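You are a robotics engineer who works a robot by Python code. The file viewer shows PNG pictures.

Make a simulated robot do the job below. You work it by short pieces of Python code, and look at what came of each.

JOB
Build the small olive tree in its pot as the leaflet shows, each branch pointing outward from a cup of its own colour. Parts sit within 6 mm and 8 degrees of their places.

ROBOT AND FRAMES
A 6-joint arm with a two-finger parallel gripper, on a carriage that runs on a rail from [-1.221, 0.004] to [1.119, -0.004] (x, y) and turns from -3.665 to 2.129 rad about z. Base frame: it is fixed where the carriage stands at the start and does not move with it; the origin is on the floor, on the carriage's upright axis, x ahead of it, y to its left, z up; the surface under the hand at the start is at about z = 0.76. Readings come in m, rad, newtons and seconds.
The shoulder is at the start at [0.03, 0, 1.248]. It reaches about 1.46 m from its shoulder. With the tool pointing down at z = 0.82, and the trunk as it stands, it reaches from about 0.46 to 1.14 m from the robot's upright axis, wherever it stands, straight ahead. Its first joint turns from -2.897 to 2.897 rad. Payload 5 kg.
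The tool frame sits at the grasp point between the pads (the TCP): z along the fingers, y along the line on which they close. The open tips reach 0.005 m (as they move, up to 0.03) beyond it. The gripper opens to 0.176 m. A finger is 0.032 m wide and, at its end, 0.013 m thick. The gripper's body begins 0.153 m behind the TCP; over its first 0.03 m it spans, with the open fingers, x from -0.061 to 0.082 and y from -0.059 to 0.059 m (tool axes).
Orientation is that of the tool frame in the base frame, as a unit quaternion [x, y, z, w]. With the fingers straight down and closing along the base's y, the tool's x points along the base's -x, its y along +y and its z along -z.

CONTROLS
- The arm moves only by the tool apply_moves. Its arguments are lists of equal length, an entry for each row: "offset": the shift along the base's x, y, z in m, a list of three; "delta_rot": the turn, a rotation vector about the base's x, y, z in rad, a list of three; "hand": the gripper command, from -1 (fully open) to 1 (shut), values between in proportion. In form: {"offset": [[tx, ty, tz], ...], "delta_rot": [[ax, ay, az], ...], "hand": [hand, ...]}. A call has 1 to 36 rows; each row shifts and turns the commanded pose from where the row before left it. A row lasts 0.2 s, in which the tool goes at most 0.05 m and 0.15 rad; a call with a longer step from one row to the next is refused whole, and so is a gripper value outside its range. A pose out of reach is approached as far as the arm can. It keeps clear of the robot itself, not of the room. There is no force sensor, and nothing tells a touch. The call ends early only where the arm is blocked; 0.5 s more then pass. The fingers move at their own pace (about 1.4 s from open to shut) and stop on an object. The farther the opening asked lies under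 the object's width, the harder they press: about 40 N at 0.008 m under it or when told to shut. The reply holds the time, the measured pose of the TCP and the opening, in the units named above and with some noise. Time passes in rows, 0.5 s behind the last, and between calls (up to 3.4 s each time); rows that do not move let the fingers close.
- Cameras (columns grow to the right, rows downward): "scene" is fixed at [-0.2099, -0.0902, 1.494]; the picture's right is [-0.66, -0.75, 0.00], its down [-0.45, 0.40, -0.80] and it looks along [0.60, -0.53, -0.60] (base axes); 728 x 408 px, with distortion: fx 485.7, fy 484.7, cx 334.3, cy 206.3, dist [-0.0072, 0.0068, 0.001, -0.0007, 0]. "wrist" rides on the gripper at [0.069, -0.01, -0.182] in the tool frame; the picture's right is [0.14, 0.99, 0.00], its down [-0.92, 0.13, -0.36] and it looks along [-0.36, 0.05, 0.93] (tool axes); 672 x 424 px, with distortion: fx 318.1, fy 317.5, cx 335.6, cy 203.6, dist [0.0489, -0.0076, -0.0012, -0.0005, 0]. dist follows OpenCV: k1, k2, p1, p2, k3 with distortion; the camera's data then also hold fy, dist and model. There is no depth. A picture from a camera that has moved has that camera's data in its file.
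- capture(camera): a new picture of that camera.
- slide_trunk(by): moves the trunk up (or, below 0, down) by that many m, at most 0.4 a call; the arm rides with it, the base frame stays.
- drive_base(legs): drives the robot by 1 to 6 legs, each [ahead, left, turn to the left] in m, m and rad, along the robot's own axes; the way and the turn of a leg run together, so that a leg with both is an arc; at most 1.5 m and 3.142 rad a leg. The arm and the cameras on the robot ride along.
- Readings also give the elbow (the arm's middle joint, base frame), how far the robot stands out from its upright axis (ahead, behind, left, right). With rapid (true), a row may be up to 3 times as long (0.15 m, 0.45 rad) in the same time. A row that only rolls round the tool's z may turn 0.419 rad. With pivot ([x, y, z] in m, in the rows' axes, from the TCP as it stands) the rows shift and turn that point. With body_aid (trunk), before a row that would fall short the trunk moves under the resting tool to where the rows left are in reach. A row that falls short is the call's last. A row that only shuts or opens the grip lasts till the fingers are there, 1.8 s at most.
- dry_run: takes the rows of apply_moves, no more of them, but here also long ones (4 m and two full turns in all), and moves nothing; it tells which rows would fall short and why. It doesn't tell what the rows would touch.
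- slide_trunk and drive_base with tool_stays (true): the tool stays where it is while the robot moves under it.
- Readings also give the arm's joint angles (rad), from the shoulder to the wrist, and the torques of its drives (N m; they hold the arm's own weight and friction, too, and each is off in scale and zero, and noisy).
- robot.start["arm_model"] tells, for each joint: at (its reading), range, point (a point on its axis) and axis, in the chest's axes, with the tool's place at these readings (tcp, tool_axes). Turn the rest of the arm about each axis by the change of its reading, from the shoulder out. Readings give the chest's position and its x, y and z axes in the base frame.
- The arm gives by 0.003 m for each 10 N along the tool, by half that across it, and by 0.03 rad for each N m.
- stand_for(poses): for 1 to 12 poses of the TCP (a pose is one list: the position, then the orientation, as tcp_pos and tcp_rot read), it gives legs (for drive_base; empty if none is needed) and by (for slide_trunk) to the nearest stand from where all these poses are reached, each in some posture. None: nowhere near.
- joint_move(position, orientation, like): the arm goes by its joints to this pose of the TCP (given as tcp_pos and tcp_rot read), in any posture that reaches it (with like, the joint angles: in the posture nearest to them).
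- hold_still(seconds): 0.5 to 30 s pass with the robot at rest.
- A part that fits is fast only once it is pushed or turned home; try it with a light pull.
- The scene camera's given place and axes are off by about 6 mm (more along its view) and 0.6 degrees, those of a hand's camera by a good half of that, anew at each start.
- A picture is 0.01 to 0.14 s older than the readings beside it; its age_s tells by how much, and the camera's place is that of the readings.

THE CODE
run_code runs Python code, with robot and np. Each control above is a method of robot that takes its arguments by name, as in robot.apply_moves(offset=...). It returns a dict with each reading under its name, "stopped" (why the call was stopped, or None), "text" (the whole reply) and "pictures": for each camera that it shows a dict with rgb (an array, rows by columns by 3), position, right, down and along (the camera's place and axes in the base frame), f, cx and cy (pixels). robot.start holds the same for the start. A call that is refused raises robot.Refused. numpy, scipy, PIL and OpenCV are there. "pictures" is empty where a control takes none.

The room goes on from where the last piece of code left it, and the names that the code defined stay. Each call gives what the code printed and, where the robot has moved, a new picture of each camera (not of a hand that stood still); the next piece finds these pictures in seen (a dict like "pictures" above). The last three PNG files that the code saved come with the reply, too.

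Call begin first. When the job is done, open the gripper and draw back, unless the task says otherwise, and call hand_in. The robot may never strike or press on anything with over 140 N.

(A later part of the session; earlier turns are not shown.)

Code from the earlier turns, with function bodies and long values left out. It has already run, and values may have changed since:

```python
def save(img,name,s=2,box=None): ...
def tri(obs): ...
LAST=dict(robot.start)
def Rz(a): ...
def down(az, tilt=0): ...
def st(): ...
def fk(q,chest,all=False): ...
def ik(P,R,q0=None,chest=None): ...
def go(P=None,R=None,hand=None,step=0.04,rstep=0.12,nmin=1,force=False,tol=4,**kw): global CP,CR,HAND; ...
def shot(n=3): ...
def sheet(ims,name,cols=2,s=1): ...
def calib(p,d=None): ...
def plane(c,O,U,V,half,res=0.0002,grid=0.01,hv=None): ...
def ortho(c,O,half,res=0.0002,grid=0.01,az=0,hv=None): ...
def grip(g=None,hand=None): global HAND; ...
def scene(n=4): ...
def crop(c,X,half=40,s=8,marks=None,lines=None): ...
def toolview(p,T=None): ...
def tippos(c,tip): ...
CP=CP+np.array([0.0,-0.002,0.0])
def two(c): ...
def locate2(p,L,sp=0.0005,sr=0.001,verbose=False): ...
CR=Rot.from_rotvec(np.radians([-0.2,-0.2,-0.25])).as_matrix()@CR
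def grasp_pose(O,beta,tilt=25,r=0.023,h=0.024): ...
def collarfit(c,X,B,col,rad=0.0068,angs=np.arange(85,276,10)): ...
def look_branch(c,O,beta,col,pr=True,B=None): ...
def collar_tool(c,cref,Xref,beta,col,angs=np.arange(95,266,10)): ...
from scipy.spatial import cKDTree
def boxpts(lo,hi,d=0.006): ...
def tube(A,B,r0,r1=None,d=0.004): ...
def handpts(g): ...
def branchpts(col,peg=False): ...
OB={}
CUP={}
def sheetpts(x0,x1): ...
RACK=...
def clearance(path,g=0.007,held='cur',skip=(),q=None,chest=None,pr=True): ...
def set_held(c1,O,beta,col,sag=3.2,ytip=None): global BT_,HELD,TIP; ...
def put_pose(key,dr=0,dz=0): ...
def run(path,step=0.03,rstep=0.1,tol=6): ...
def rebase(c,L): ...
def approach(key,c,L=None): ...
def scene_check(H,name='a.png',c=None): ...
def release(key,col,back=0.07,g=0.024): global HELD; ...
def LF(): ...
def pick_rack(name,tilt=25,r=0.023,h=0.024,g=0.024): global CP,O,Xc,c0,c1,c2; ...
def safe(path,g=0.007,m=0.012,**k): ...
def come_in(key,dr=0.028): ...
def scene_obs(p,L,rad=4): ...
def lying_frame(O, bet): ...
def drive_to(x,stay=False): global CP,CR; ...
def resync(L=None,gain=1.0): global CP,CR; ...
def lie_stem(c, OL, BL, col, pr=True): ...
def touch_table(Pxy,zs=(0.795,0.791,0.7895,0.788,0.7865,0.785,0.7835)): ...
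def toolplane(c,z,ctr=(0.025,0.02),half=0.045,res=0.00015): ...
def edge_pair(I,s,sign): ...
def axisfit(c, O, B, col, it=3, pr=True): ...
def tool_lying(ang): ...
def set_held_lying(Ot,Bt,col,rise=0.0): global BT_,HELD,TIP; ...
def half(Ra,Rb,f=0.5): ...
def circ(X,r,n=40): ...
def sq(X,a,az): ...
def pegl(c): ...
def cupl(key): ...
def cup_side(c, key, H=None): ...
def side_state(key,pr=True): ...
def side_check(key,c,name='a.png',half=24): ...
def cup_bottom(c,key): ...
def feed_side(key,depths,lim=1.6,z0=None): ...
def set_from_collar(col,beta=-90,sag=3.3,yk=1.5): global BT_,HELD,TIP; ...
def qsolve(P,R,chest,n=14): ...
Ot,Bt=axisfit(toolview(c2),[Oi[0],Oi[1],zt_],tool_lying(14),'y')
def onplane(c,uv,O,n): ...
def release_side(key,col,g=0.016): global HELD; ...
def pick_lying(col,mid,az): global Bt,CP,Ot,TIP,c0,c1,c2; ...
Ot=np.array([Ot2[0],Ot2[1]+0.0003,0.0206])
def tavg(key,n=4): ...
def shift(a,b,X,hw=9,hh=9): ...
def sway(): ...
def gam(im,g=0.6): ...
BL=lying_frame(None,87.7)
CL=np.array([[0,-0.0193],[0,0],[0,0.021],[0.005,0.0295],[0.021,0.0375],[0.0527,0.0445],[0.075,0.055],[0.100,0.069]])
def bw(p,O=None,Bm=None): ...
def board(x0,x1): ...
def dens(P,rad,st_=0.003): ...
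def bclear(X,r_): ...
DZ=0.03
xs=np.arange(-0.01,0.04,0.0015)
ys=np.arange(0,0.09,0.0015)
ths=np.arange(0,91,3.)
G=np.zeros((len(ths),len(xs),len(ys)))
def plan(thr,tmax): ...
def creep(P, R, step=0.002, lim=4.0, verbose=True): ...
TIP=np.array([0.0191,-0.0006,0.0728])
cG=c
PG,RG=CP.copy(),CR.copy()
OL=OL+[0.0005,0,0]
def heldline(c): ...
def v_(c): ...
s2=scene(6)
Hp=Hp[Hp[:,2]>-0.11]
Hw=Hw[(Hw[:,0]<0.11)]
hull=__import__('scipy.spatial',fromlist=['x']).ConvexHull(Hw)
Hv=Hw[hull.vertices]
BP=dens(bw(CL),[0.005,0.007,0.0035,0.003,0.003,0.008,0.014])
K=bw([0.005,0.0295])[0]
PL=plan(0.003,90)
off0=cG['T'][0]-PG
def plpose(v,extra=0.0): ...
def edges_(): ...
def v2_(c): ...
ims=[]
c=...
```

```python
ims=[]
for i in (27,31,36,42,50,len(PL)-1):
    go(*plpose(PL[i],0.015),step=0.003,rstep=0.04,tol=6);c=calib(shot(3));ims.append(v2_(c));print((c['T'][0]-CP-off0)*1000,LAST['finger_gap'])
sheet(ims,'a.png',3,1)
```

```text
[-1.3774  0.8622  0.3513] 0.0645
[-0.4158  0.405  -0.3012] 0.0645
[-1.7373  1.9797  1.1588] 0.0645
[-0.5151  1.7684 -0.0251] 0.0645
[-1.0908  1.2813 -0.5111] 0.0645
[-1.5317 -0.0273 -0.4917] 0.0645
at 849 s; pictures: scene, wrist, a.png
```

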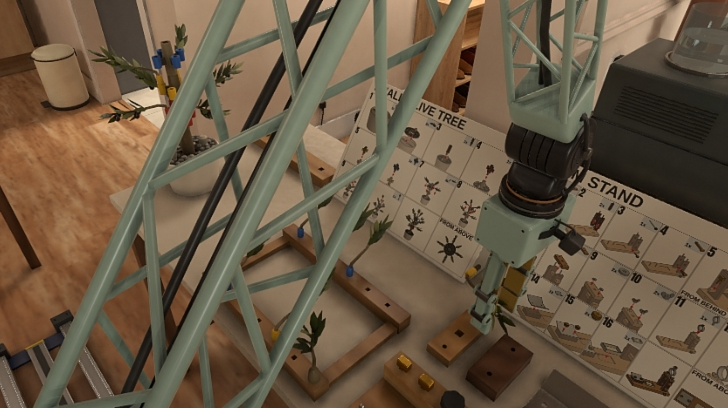

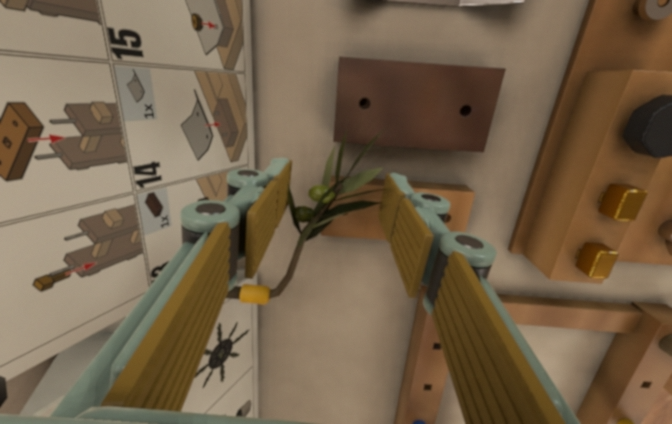

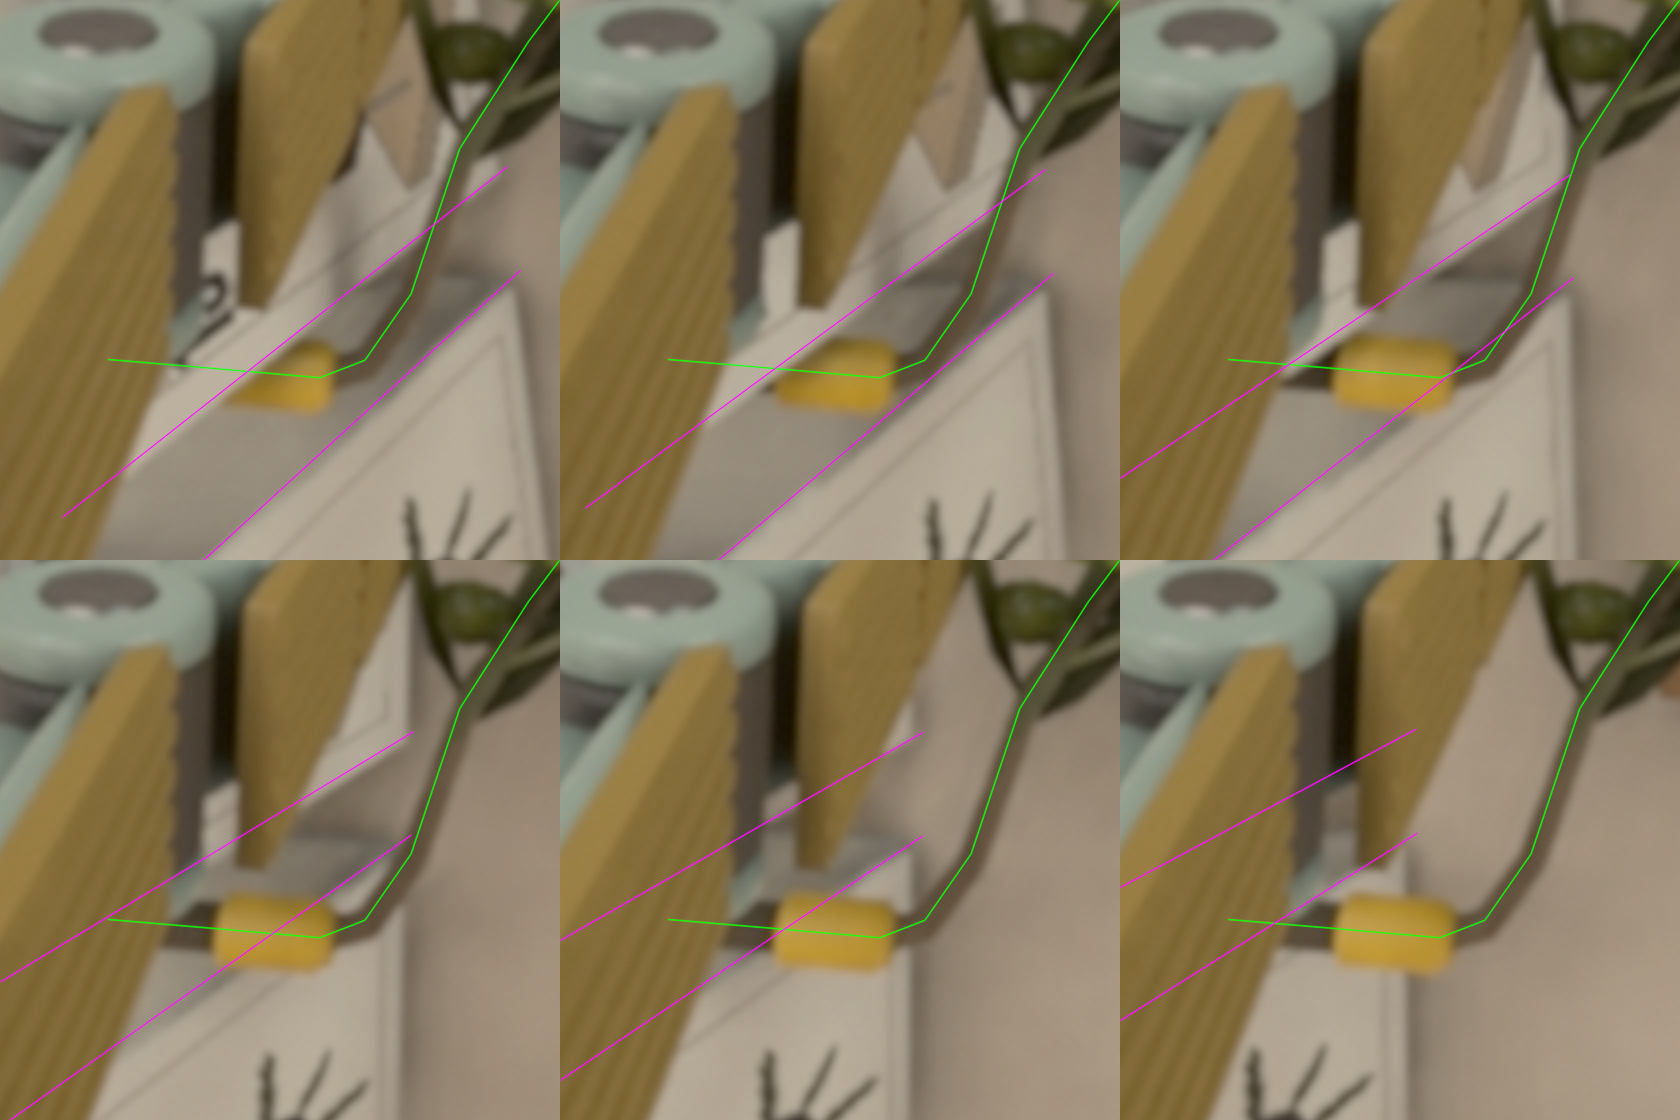

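```python
Bh=cG['T'][1].T@BL;Oh=cG['T'][1].T@(OL-cG['T'][0])+Bh[:,2]*0.0015
HELD=np.vstack([Oh+dens(np.c_[CL[:,0],np.zeros(len(CL)),CL[:,1]],[0]*7)[:,:3]@Bh.T,Oh+(branchpts('y',True)*[1,0.4,1])@Bh.T])
Rn=Rz(184-87.7)@RG;On=np.array([0.625,-0.688,0.7705]);Pn=On-Rn@Oh-off0
path=[(CP,CR),(CP+[0,0.012,0.02],CR),(np.array([CP[0],CP[1]+0.012,0.98]),Rn)];safe(path,0.0645,m=0.008);run(path,step=0.015,rstep=0.05)
drive_to(0.22);print(CP,LAST['finger_gap'])
path=[(CP,CR),(np.array([Pn[0],Pn[1],0.98]),Rn),(Pn+[0,0,0.012],Rn)];b=clearance(path,0.0645);assert min(v[0] for k,v in b.items() if 'table' not in k)>0.012
run(path,step=0.015,rstep=0.05);c=locate2(shot(3),LF(),verbose=True);print(c['T'][0]-CP,cG['T'][0][2],LAST['finger_gap'])
save(v_(c),'a.png')
```

```text
clear: {'hand-hamparts': (33, [0.012, -0.665, 0.848]), 'held-leaflet': (22, [0.012, -0.665, 0.848]), 'held-hamparts': (27, [0.012, -0.665, 0.848])} min|q6| 0.51 q end [ 1.51  0.42  0.    1.97  0.    0.75 -1.55]
base [0.2199, -0.0005, 1.0508] tcp [ 0.2927 -0.6599  0.9816]
[ 0.2927 -0.6599  0.9816] 0.0645
clear: {'held-rack_uA': (24, [0.528, -0.63, 0.878]), 'hand-br_r2': (30, [0.528, -0.63, 0.805]), 'held-table': (10, [0.528, -0.63, 0.805]), 'held-rack': (27, [0.528, -0.63, 0.805]), 'hand-table': (16, [0.528, -0.63, 0.805]), 'hand-rack': (39, [0.528, -0.63, 0.805]), 'held-bar': (38, [0.528, -0.63, 0.805])} min|q6| 0.47 q end [ 1.15  0.66  0.    2.01  0.    0.47 -1.19]
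locate2: none
[0.0004 0.0018 0.0009] 0.7945323800378268 0.0645
at 861 s; pictures: scene, wrist, a.png
```

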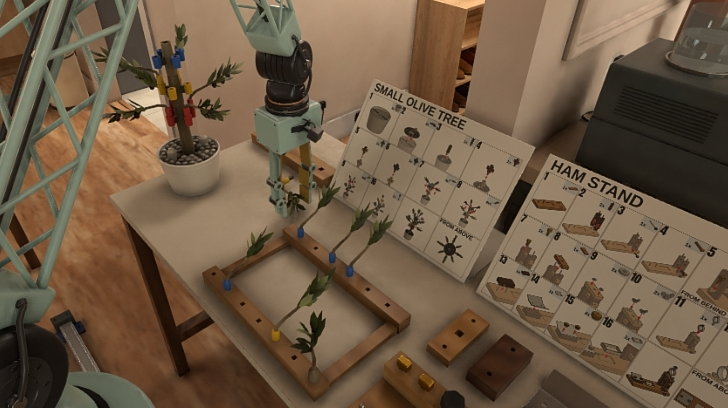

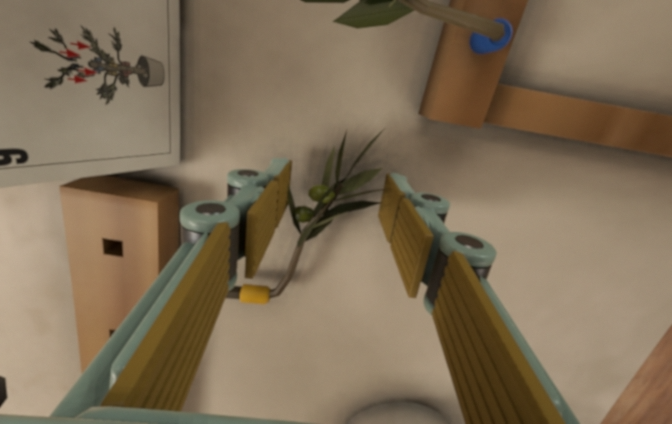

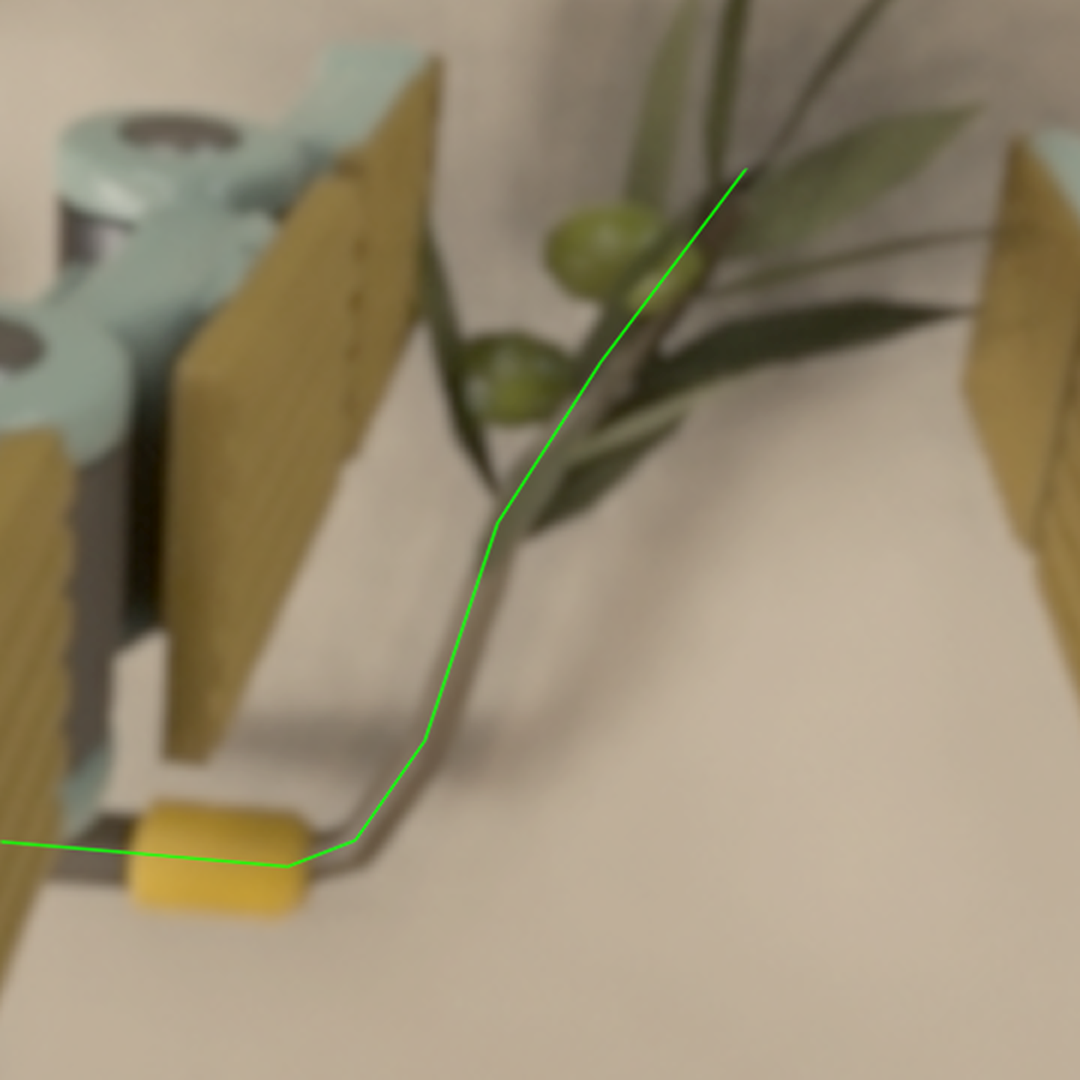

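```python
go(CP-[0,0,c['T'][0][2]-0.7945],step=0.003,tol=6);st();grip(0.068);grip(0.078);HELD=None
go(CP+[0,0,0.05],step=0.008,tol=6);cA=calib(shot(3));grip(0.016)
OL=np.array([0.625,-0.686,0.767]);BL=lying_frame(None,184);OB['lieY3']=OL+branchpts('y',True)@BL.T
mid=OL+BL@[0.034,0,0.0405];Rg=down(184-13.5+180,0)
path=[(CP,CR),(np.array([0.55,-0.66,0.88]),down(150,0)),(np.array([0.57,-0.675,0.88]),down(70,0)),(np.array([mid[0],mid[1]-0.01,0.86]),Rg),(np.array([mid[0],mid[1],0.84]),Rg)]
safe(path,0.016,skip=('lieY3',));run(path,step=0.02);st()
c=resync();OL,BL=axisfit(c,OL,BL,'y');mid,az=lie_stem(c,OL,BL,'y')
sheet([ortho(cA,[0.57,-0.66,0.767],0.1,0.0003),ortho(c,[0.57,-0.66,0.767],0.1,0.0003)],'a.png',2,1)
```

```text
tcp [ 0.5285 -0.6285  0.7959] err mm [0.5 1.3 2.3] deg [-0.11 -0.23  0.34] gap 0.0645 q [1.155, 0.672, 0.0, 2.016, 0.003, 0.452, -1.204] t 861.9
clear: {'hand-br_r2': (20, [0.579, -0.666, 0.87])} min|q6| 0.55 q end [ 1.09  0.65  0.    1.9  -0.    0.59  2.22]
tcp [ 0.5886 -0.6479  0.8415] err mm [0.3 0.1 1.5] deg [0.12 0.1  0.44] gap 0.0161 q [1.089, 0.653, 0.0, 1.895, -0.003, 0.597, 2.215] t 876.6
locate2 ['k3', 'k4'] res 0.09 [ 0.14  0.78 -0.54] [ 0.04 -0.04  0.02]
resync [0.4 0.6 0.9] [0.15 0.12 0.39]
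axis res [ 0.08  0.03 -0.01 -0.04 -0.02  0.05 -0.09 -0.01  0.01] w [13.7 13.5 13.7 13.7 13.6  7.3  7.5  7.4  7.5] O [ 624.66 -683.66  767.  ] up [-0.0898  0.996   0.    ]
stem [-1.  -0.8 -0.6 -0.4 -0.4] [5.7 5.6 5.2 5.2 4.8] mid [ 0.5886 -0.648   0.767 ] az 172.2 in tool [ 0.2  0.8 73.9]
at 877 s; pictures: scene, wrist, a.png
```

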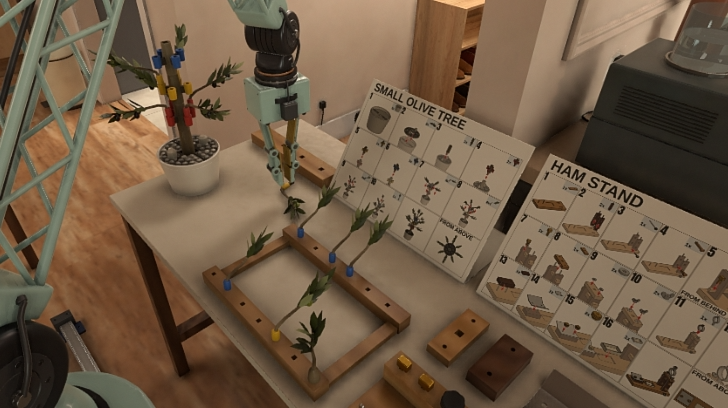

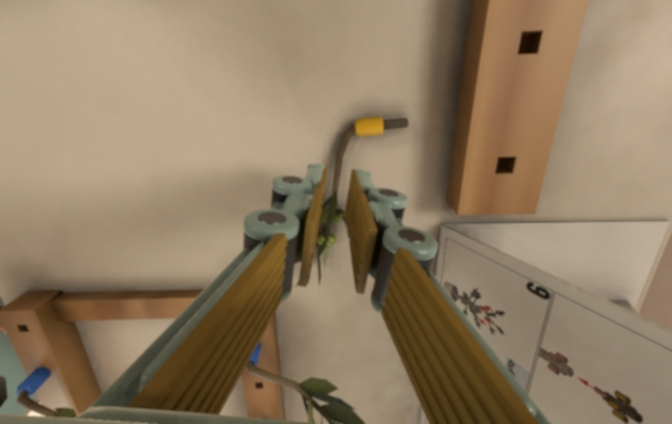

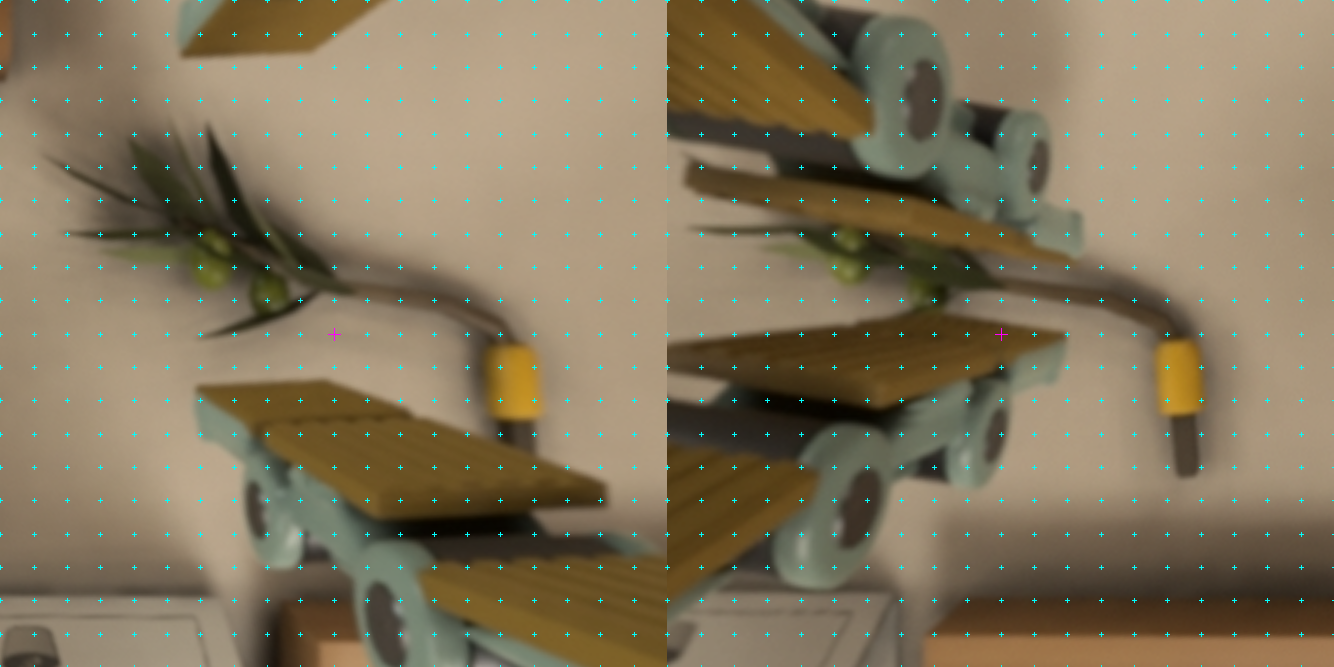

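```python
pick_lying('y',mid,az);OB.pop('lieY3');key='y1';B=Rz(CUP[key][1])
Pf,Rf=put_pose(key,0.035,0.004);print(Pf)
Ra=down(-20,0)
path=[(CP,CR),(CP+[0,-0.005,0.05],CR),(CP+[-0.01,-0.012,0.15],CR),(np.array([0.57,-0.65,1.13]),Ra),(np.array([0.62,-0.56,1.19]),half(Ra,Rf)),(Pf+[-0.02,0,0.08],Rf),(Pf+[0,0,0.02],Rf)]
b=clearance(path,0.007)
clearance([put_pose(key,0.035,0.004),put_pose(key,0,0.004),put_pose(key,0,-0.0195)],0.007,q=ik(Pf,Rf,[1.25,0.83,0,1.78,1.08,1.84,2.28])[0]);
```

```text
locate2: none
stem [-0.1  0.   0.2  0.3  0.3] [5.4 4.9 4.8 4.6 4.2] mid [ 0.5884 -0.6487  0.767 ] az 171.7 in tool [ 0.4  0.3 46.4]
locate2: none
[ 0.5885 -0.6492  0.7933] [ 0.5893 -0.6483  0.7932] [-0.1708 -0.459  26.2533]
locate2: none
[ 0.588  -0.6489  0.7883] [ 0.589  -0.6484  0.7886] [ 0.3087 -0.2218 21.2926]
0.007
locate2: none
locate2: none
0.007 0.021412314237931107
O in tool [41.4204 28.9453 21.6953]
axis res [ 0.09  0.06 -0.01 -0.04 -0.04  0.01 -0.04  0.03 -0.05] w [13.3 13.3 13.3 13.1 13.1  7.5  7.5  7.5  7.6] O [41.05 29.14 21.41] up [-0.2425 -0.9701  0.    ]
[ 0.7111 -0.467   1.0973]
clear: {'hand-table': (25, [0.588, -0.65, 0.812]), 'held-table': (6, [0.588, -0.65, 0.812]), 'held-rack': (29, [0.588, -0.65, 0.812]), 'held-rack_uA': (19, [0.586, -0.656, 0.878]), 'held-tree': (33, [0.711, -0.467, 1.117]), 'hand-br_r2': (32, [0.711, -0.467, 1.117])} min|q6| 0.55 q end [1.25 0.74 0.   1.87 1.12 1.82 2.29]
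clear: {'hand-tree': (10, [0.738, -0.489, 1.074]), 'hand-br_r2': (1, [0.738, -0.489, 1.074]), 'held-tree': (2, [0.738, -0.489, 1.074]), 'held-br_y0': (27, [0.738, -0.489, 1.074]), 'held-br_r2': (30, [0.738, -0.489, 1.074]), 'held-br_r1': (30, [0.738, -0.489, 1.074])} min|q6| 1.80 q end [1.23 0.82 0.   1.8  1.14 1.8  2.28]
at 884 s; pictures: scene, wrist, a.png
```

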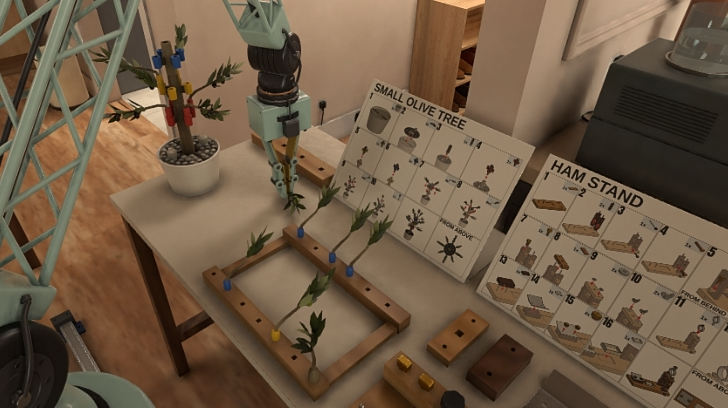

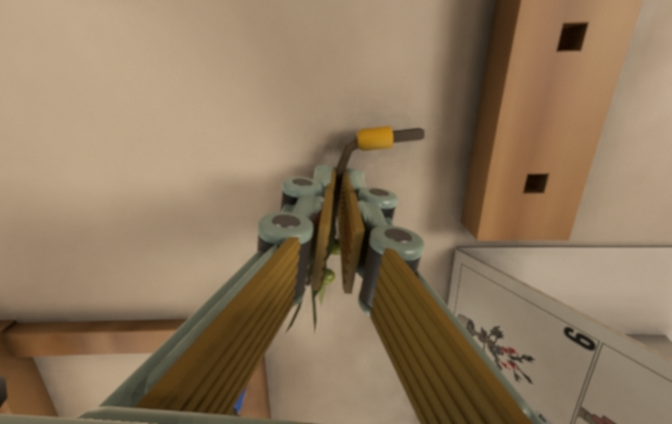

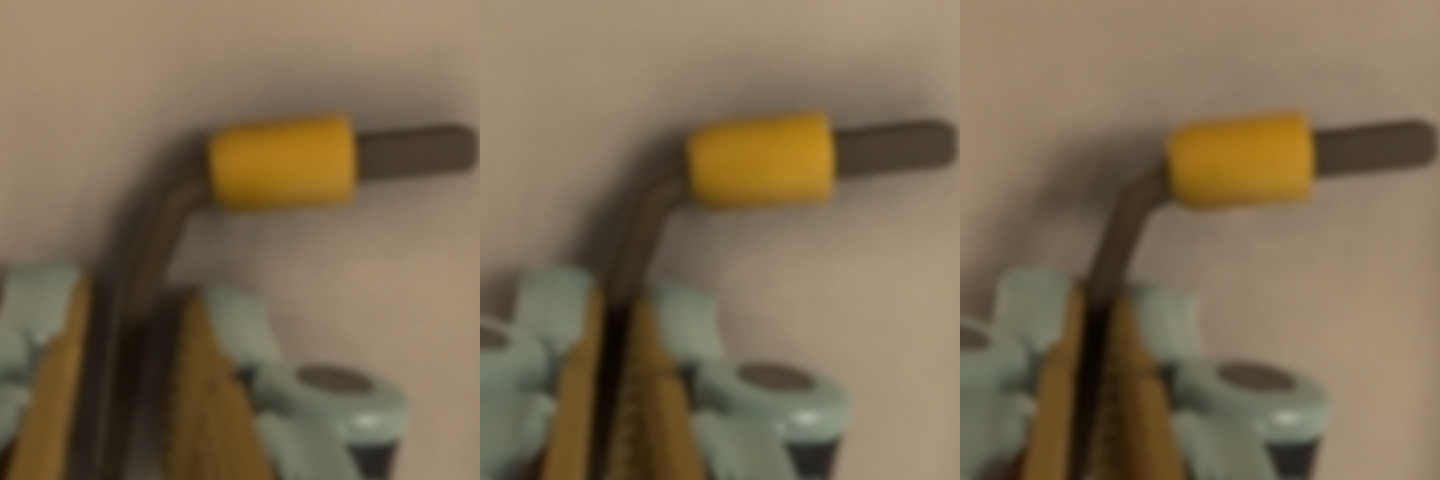

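```python
qe=ik(*put_pose(key,0,-0.0195),[1.25,0.83,0,1.78,1.08,1.84,2.28])[0];J=fk(qe,np.array(LAST['chest position']),True)[2];print(np.array(J).round(3));dl=cKDTree(OB['leaflet']).query(J[5])[0];print(dl);assert dl>0.11
run(path);st();SREF=scene(10)
c=calib(shot(3));Ot2,Bt2=axisfit(toolview(c),Ot,Bt,'y');s_=SREF;T=tippos(c,TIP)
sheet([np.rot90(crop(c,CUP[key][0]+B@[0.018,0,0.025],70,5,lines=pegl(c)+cupl(key)),-1).copy(),crop(s_,T+[0,0,0.0],22,16,lines=pegl(c)+cupl(key))[:700,:700]],'a.png',2,1)
```

```text
[[ 0.25  -0.     0.873]
 [ 0.25  -0.     1.051]
 [ 0.298 -0.135  1.183]
 [ 0.421 -0.478  1.46 ]
 [ 0.459 -0.585  1.352]
 [ 0.512 -0.734  1.074]
 [ 0.56  -0.683  1.074]]
0.16214250131781402
tcp [ 0.7104 -0.4678  1.1177] err mm [-0.7 -0.8  0.4] deg [ 0.13  0.3  -0.04] gap 0.007 q [1.255, 0.738, 0.0, 1.869, 1.124, 1.819, 2.299] t 893.8
axis res [-0.13 -0.18 -0.    0.14  0.05  0.04  0.03  0.04  0.01] w [14.  14.  14.3 13.9 12.8  7.4  7.5  7.6  7.9] O [41.33 29.61 21.41] up [-0.237  -0.9715  0.    ]
at 894 s; pictures: scene, wrist, a.png
```

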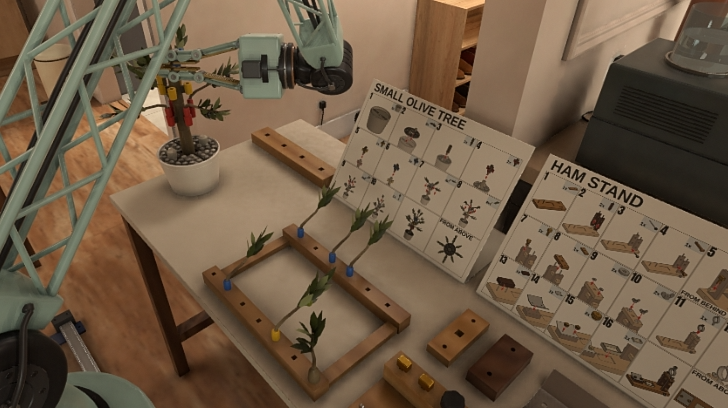

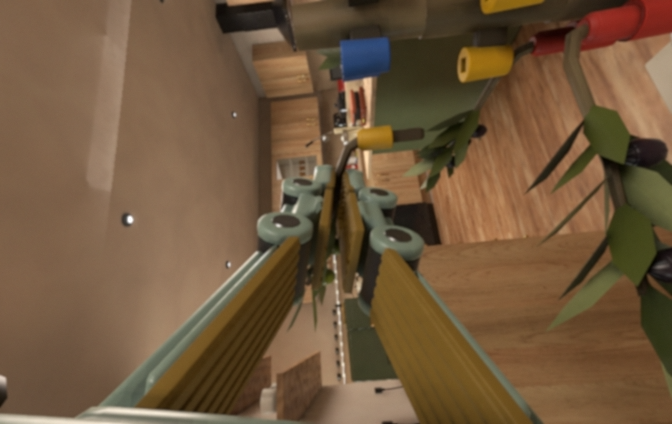

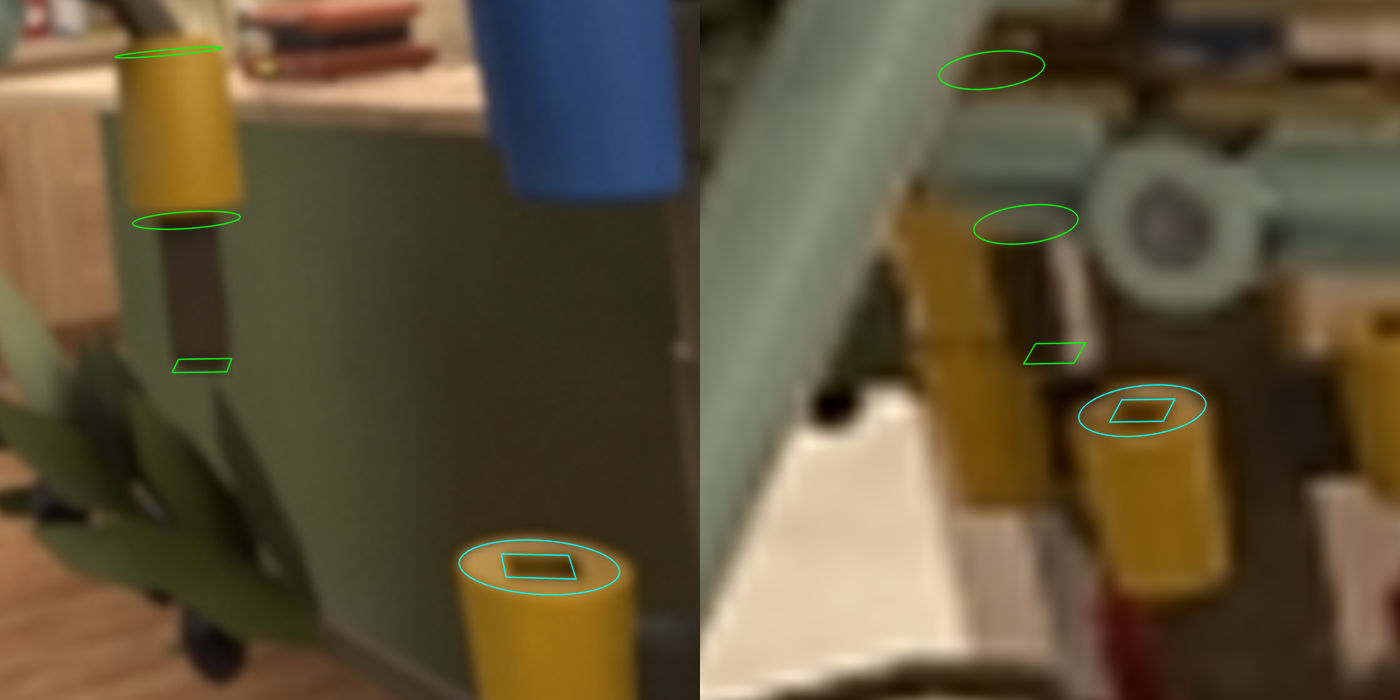

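```python
go(*put_pose(key,0.02,0.006),step=0.008,tol=6);go(*put_pose(key,0.0,0.005),step=0.005,tol=6)
c,d=side_state(key);st();side_check(key,c,half=16)
```

```text
cup r -0.18 w 17.7 hole r -0.49 z -0.37 w 7.1 tip-cup (r,t,z) [0.67 0.33 5.61] e [-0.   0.2  0.6]
tcp [ 0.7387 -0.49    1.0995] err mm [ 0.7 -0.7  1.2] deg [0.2  0.45 0.11] gap 0.007 q [1.229, 0.789, 0.0, 1.796, 1.148, 1.817, 2.325] t 896.1
at 896 s; pictures: scene, wrist, a.png
```

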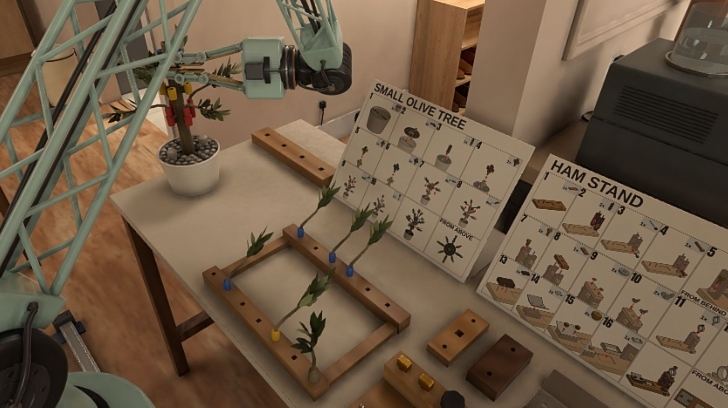

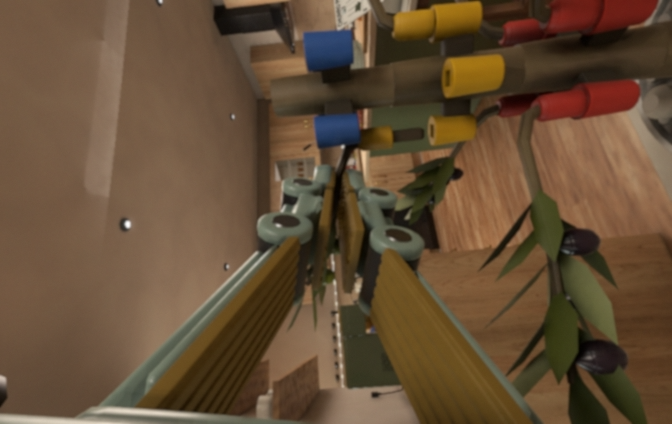

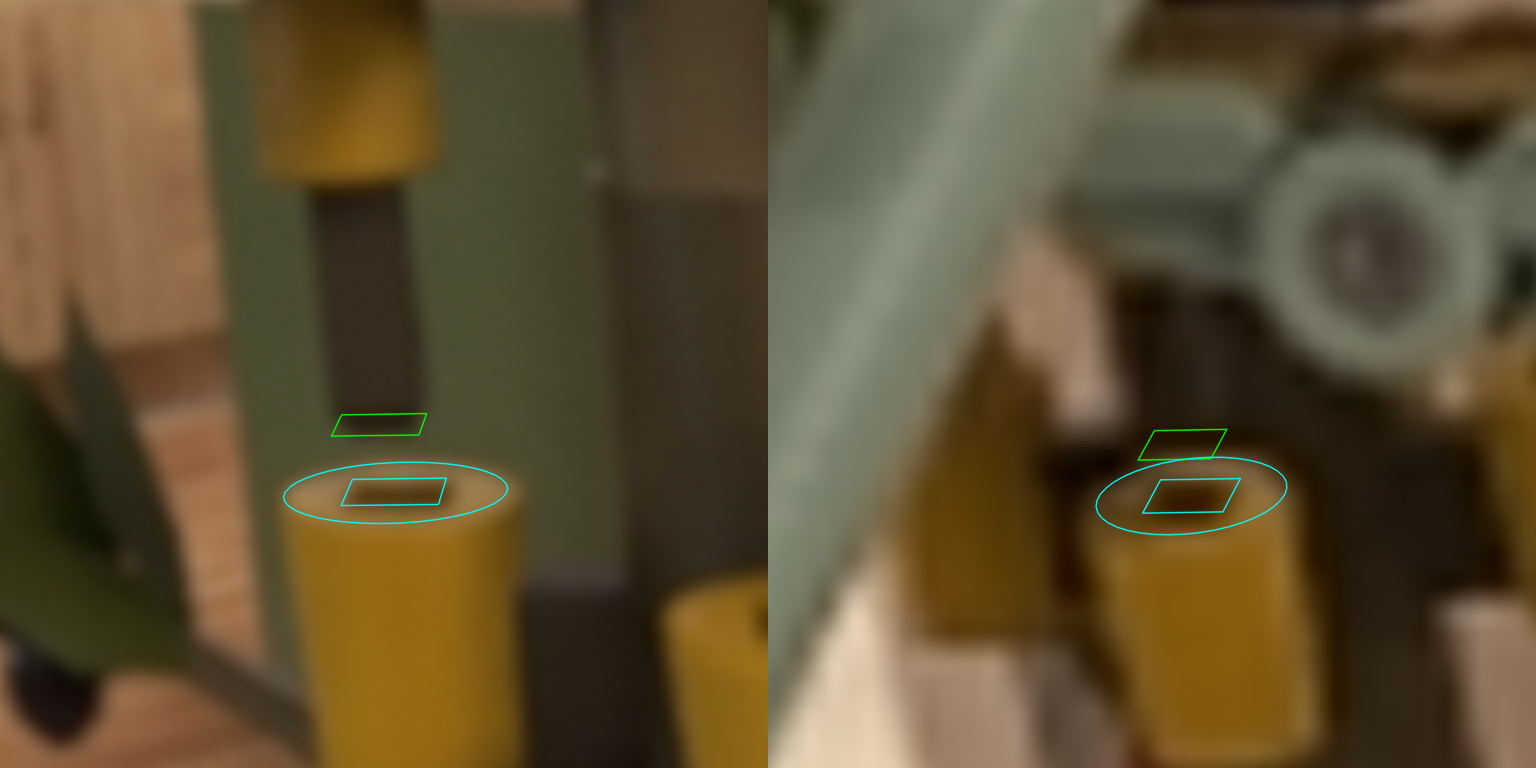

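```python
go(CP+B@[-0.0007,0,-0.002],step=0.002,tol=7);c,d=side_state(key)
if abs(d[0])>0.0005: go(CP+B@[-d[0]*0.7,0,0],step=0.002,tol=7);c,d=side_state(key)
c,ref,z=feed_side(key,(-1,1,2.5,4.5),lim=1.6);side_check(key,c,half=16)
```

```text
cup r -0.19 w 17.4 hole r 0.07 z -0.54 w 6.8 tip-cup (r,t,z) [-0.38  0.8   3.62] e [-0.2  0.7  0.3]
start tip z 3.62
ask -1.0 z 0.1 lag -0.9 r -0.31 t -0.3 cup r 0.4 tq [ -1.78 -61.86 -16.71   1.85   3.48  -0.34] 0.007
ask 1.0 z -0.5 lag 0.5 r -0.66 t 0.7 cup r -0.9 tq [ -2.9  -59.53 -15.78   1.92   3.23  -0.2 ] 0.007
ask 2.5 z -1.9 lag 0.6 r -0.09 t 0.8 cup r -0.9 tq [ -1.13 -61.39 -17.47   2.04   3.16  -0.09] 0.007
ask 4.5 z -4.7 lag -0.2 r -0.09 t 0.1 cup r -0.7 tq [ -0.51 -61.25 -17.62   1.94   3.45  -0.39] 0.007
at 899 s; pictures: scene, wrist, a.png
```

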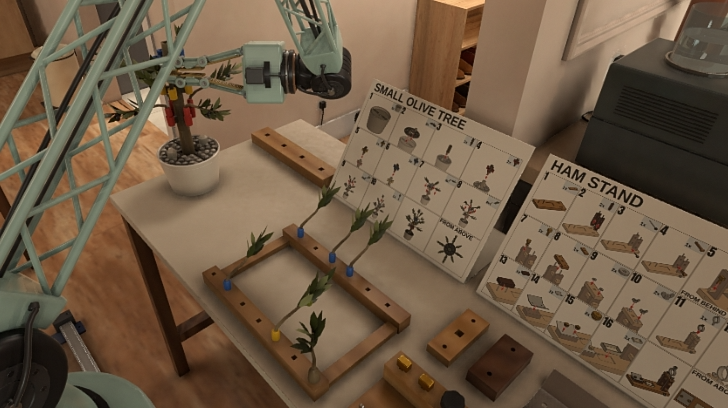

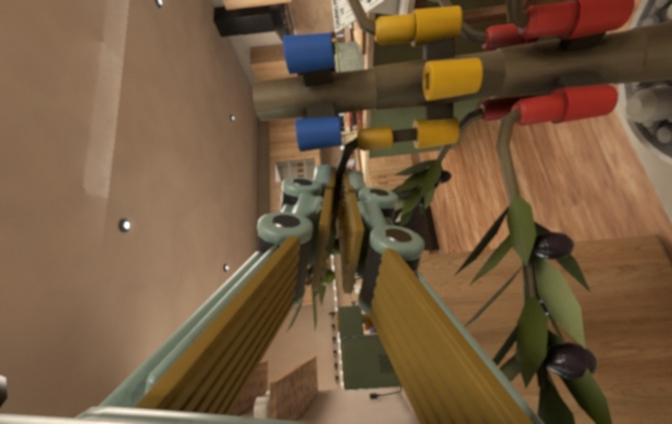

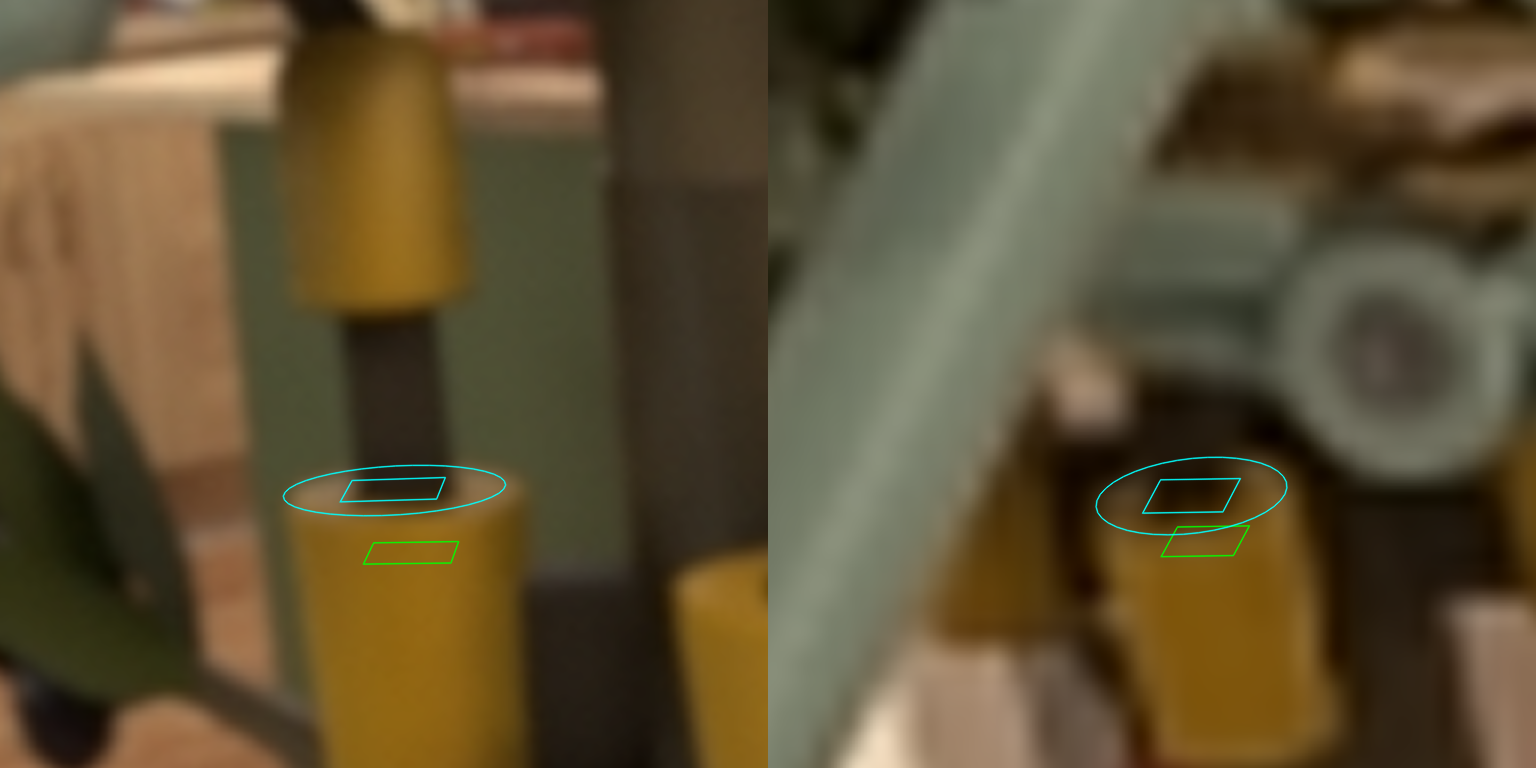

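```python
go(CP+B@[0.0004,-0.0004,0],step=0.002,tol=7)
c,ref,z=feed_side(key,(7,10,13,16,18,19.2),z0=ref,lim=1.8);side_check(key,c,half=24)
```

```text
start tip z -4.80
ask 7.0 z -5.9 lag 1.1 r 0.17 t 0.9 cup r -0.1 tq [ -2.26 -60.46 -15.89   1.97   3.26  -0.26] 0.007
ask 10.0 z -10.1 lag -0.1 r 0.20 t 0.0 cup r 0.2 tq [ -2.41 -60.98 -18.     2.04   3.32  -0.45] 0.007
ask 13.0 z -12.5 lag 0.5 r -0.02 t 0.5 cup r 0.1 tq [ -1.98 -61.27 -18.04   1.74   3.3   -0.42] 0.007
ask 16.0 z -15.6 lag 0.4 r 0.03 t 0.2 cup r -0.6 tq [ -4.44 -60.48 -15.74   1.78   2.92   0.04] 0.007
ask 18.0 z -17.9 lag 0.1 r -0.05 t 0.3 cup r -0.9 tq [ -1.71 -60.93 -15.57   2.05   3.21  -0.09] 0.007
ask 19.2 z -18.6 lag 0.6 r -0.07 t 0.9 cup r -0.6 tq [ -2.77 -62.13 -15.85   1.78   3.29  -0.34] 0.007
at 904 s; pictures: scene, wrist, a.png
```

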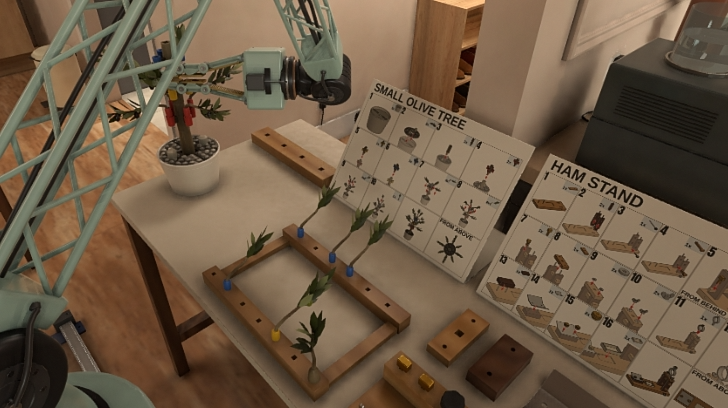

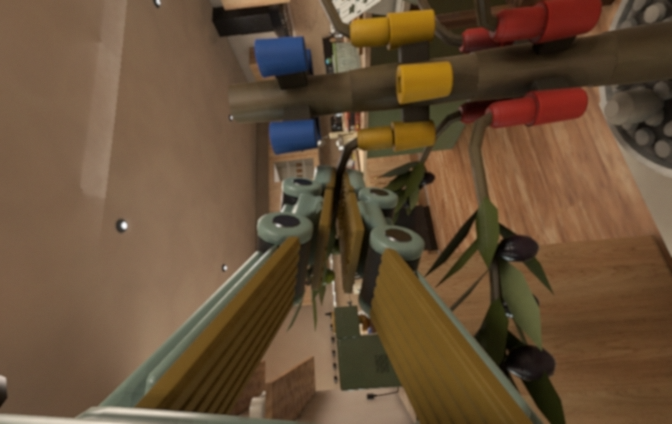

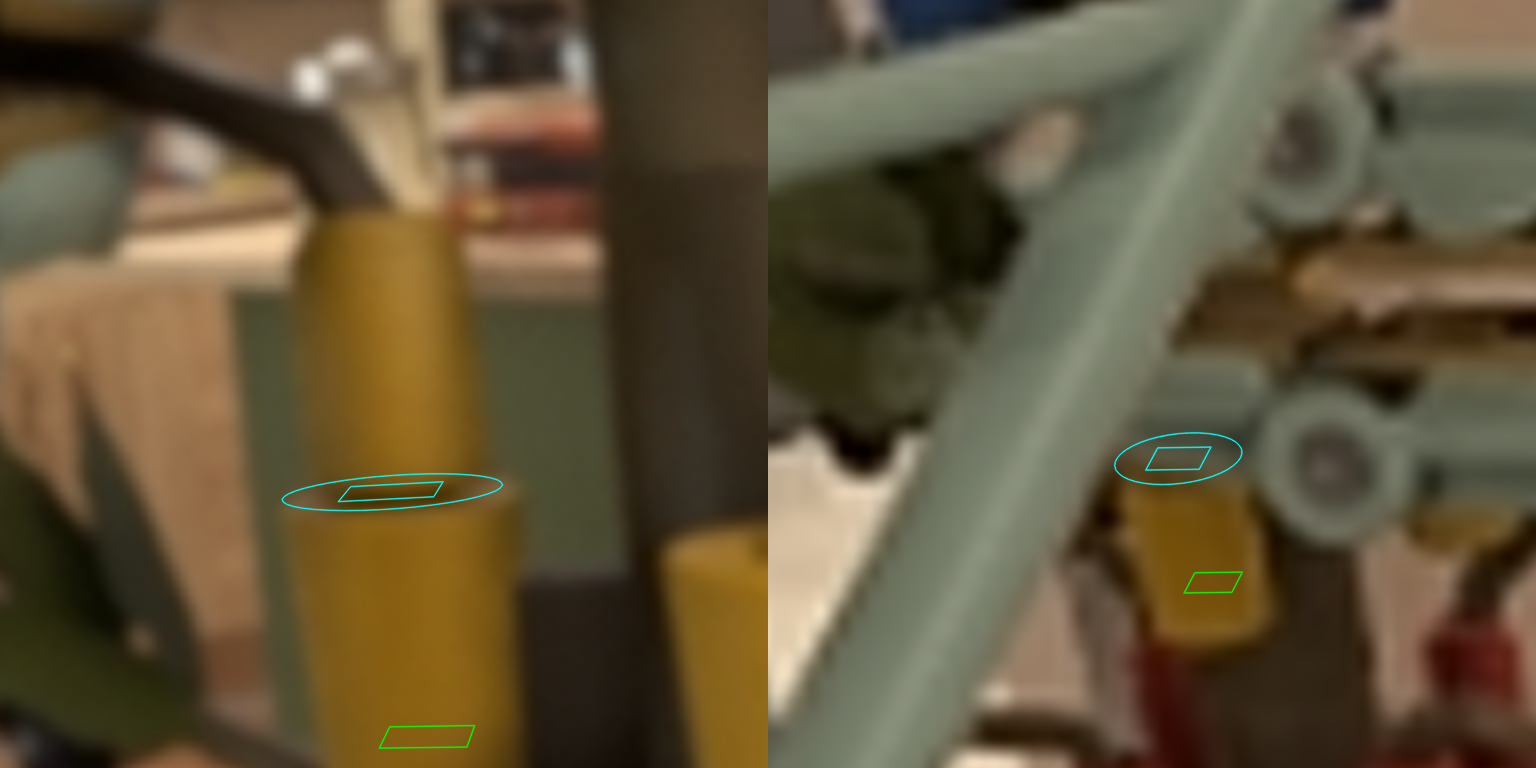

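```python
release_side(key,'y');c=calib(shot(3));im=plane(c,CUP[key][0]+B@[0.05,0,0.02],B[:,0],[0,0,1],0.11,0.0004,0.01)
Ra=down(-20,0)
path=[(CP,CR),(CP+[-0.03,-0.02,0.05],CR),(np.array([0.60,-0.58,1.19]),half(Ra,CR)),(np.array([0.52,-0.6,1.13]),Ra),(np.array([0.42,-0.55,1.08]),down(60,8)),(np.array([0.40,-0.55,1.05]),down(90,17))]
safe(path,0.016);run(path,step=0.035);drive_to(-0.06,True)
path=[(CP,CR),(np.array([0.2454,-0.44,1.0]),down(90,17))];safe(path,0.016);run(path);c=resync();st()
O=np.array(RACK['yA'][0]);P,R=grasp_pose(O,-90,17,0.023,0.024);clearance([(CP,CR),(P-R[:,2]*0.05,R),(P,R)],0.02,skip=('rack_yA',))
save(im,'a.png')
```

```text
clear: {} min|q6| 0.99 q end [1.34 0.37 0.   1.91 0.07 1.15 0.19]
base [-0.0612, 0.0002, 1.0503] tcp [ 0.3976 -0.5504  1.054 ]
clear: {} min|q6| 0.98 q end [1.1  0.35 0.   2.08 0.16 0.98 0.37]
locate2 ['k0', 'k2', 'k4', 'k5', 'k6'] res 0.08 [-0.32  0.04  0.11] [ 0.   -0.    0.11]
resync [ 0.6 -1.  -2.7] [-0.19 -0.15 -0.07]
tcp [ 0.2472 -0.4412  0.9969] err mm [ 1.2 -0.2 -0.4] deg [-0.06  0.   -0.03] gap 0.016 q [1.098, 0.349, 0.0, 2.086, 0.164, 0.974, 0.365] t 926.3
clear: {'hand-rack': (24, [0.245, -0.397, 0.84])} min|q6| 0.61 q end [1.06 0.53 0.   2.27 0.25 0.61 0.28]
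at 926 s; pictures: scene, wrist, a.png
```

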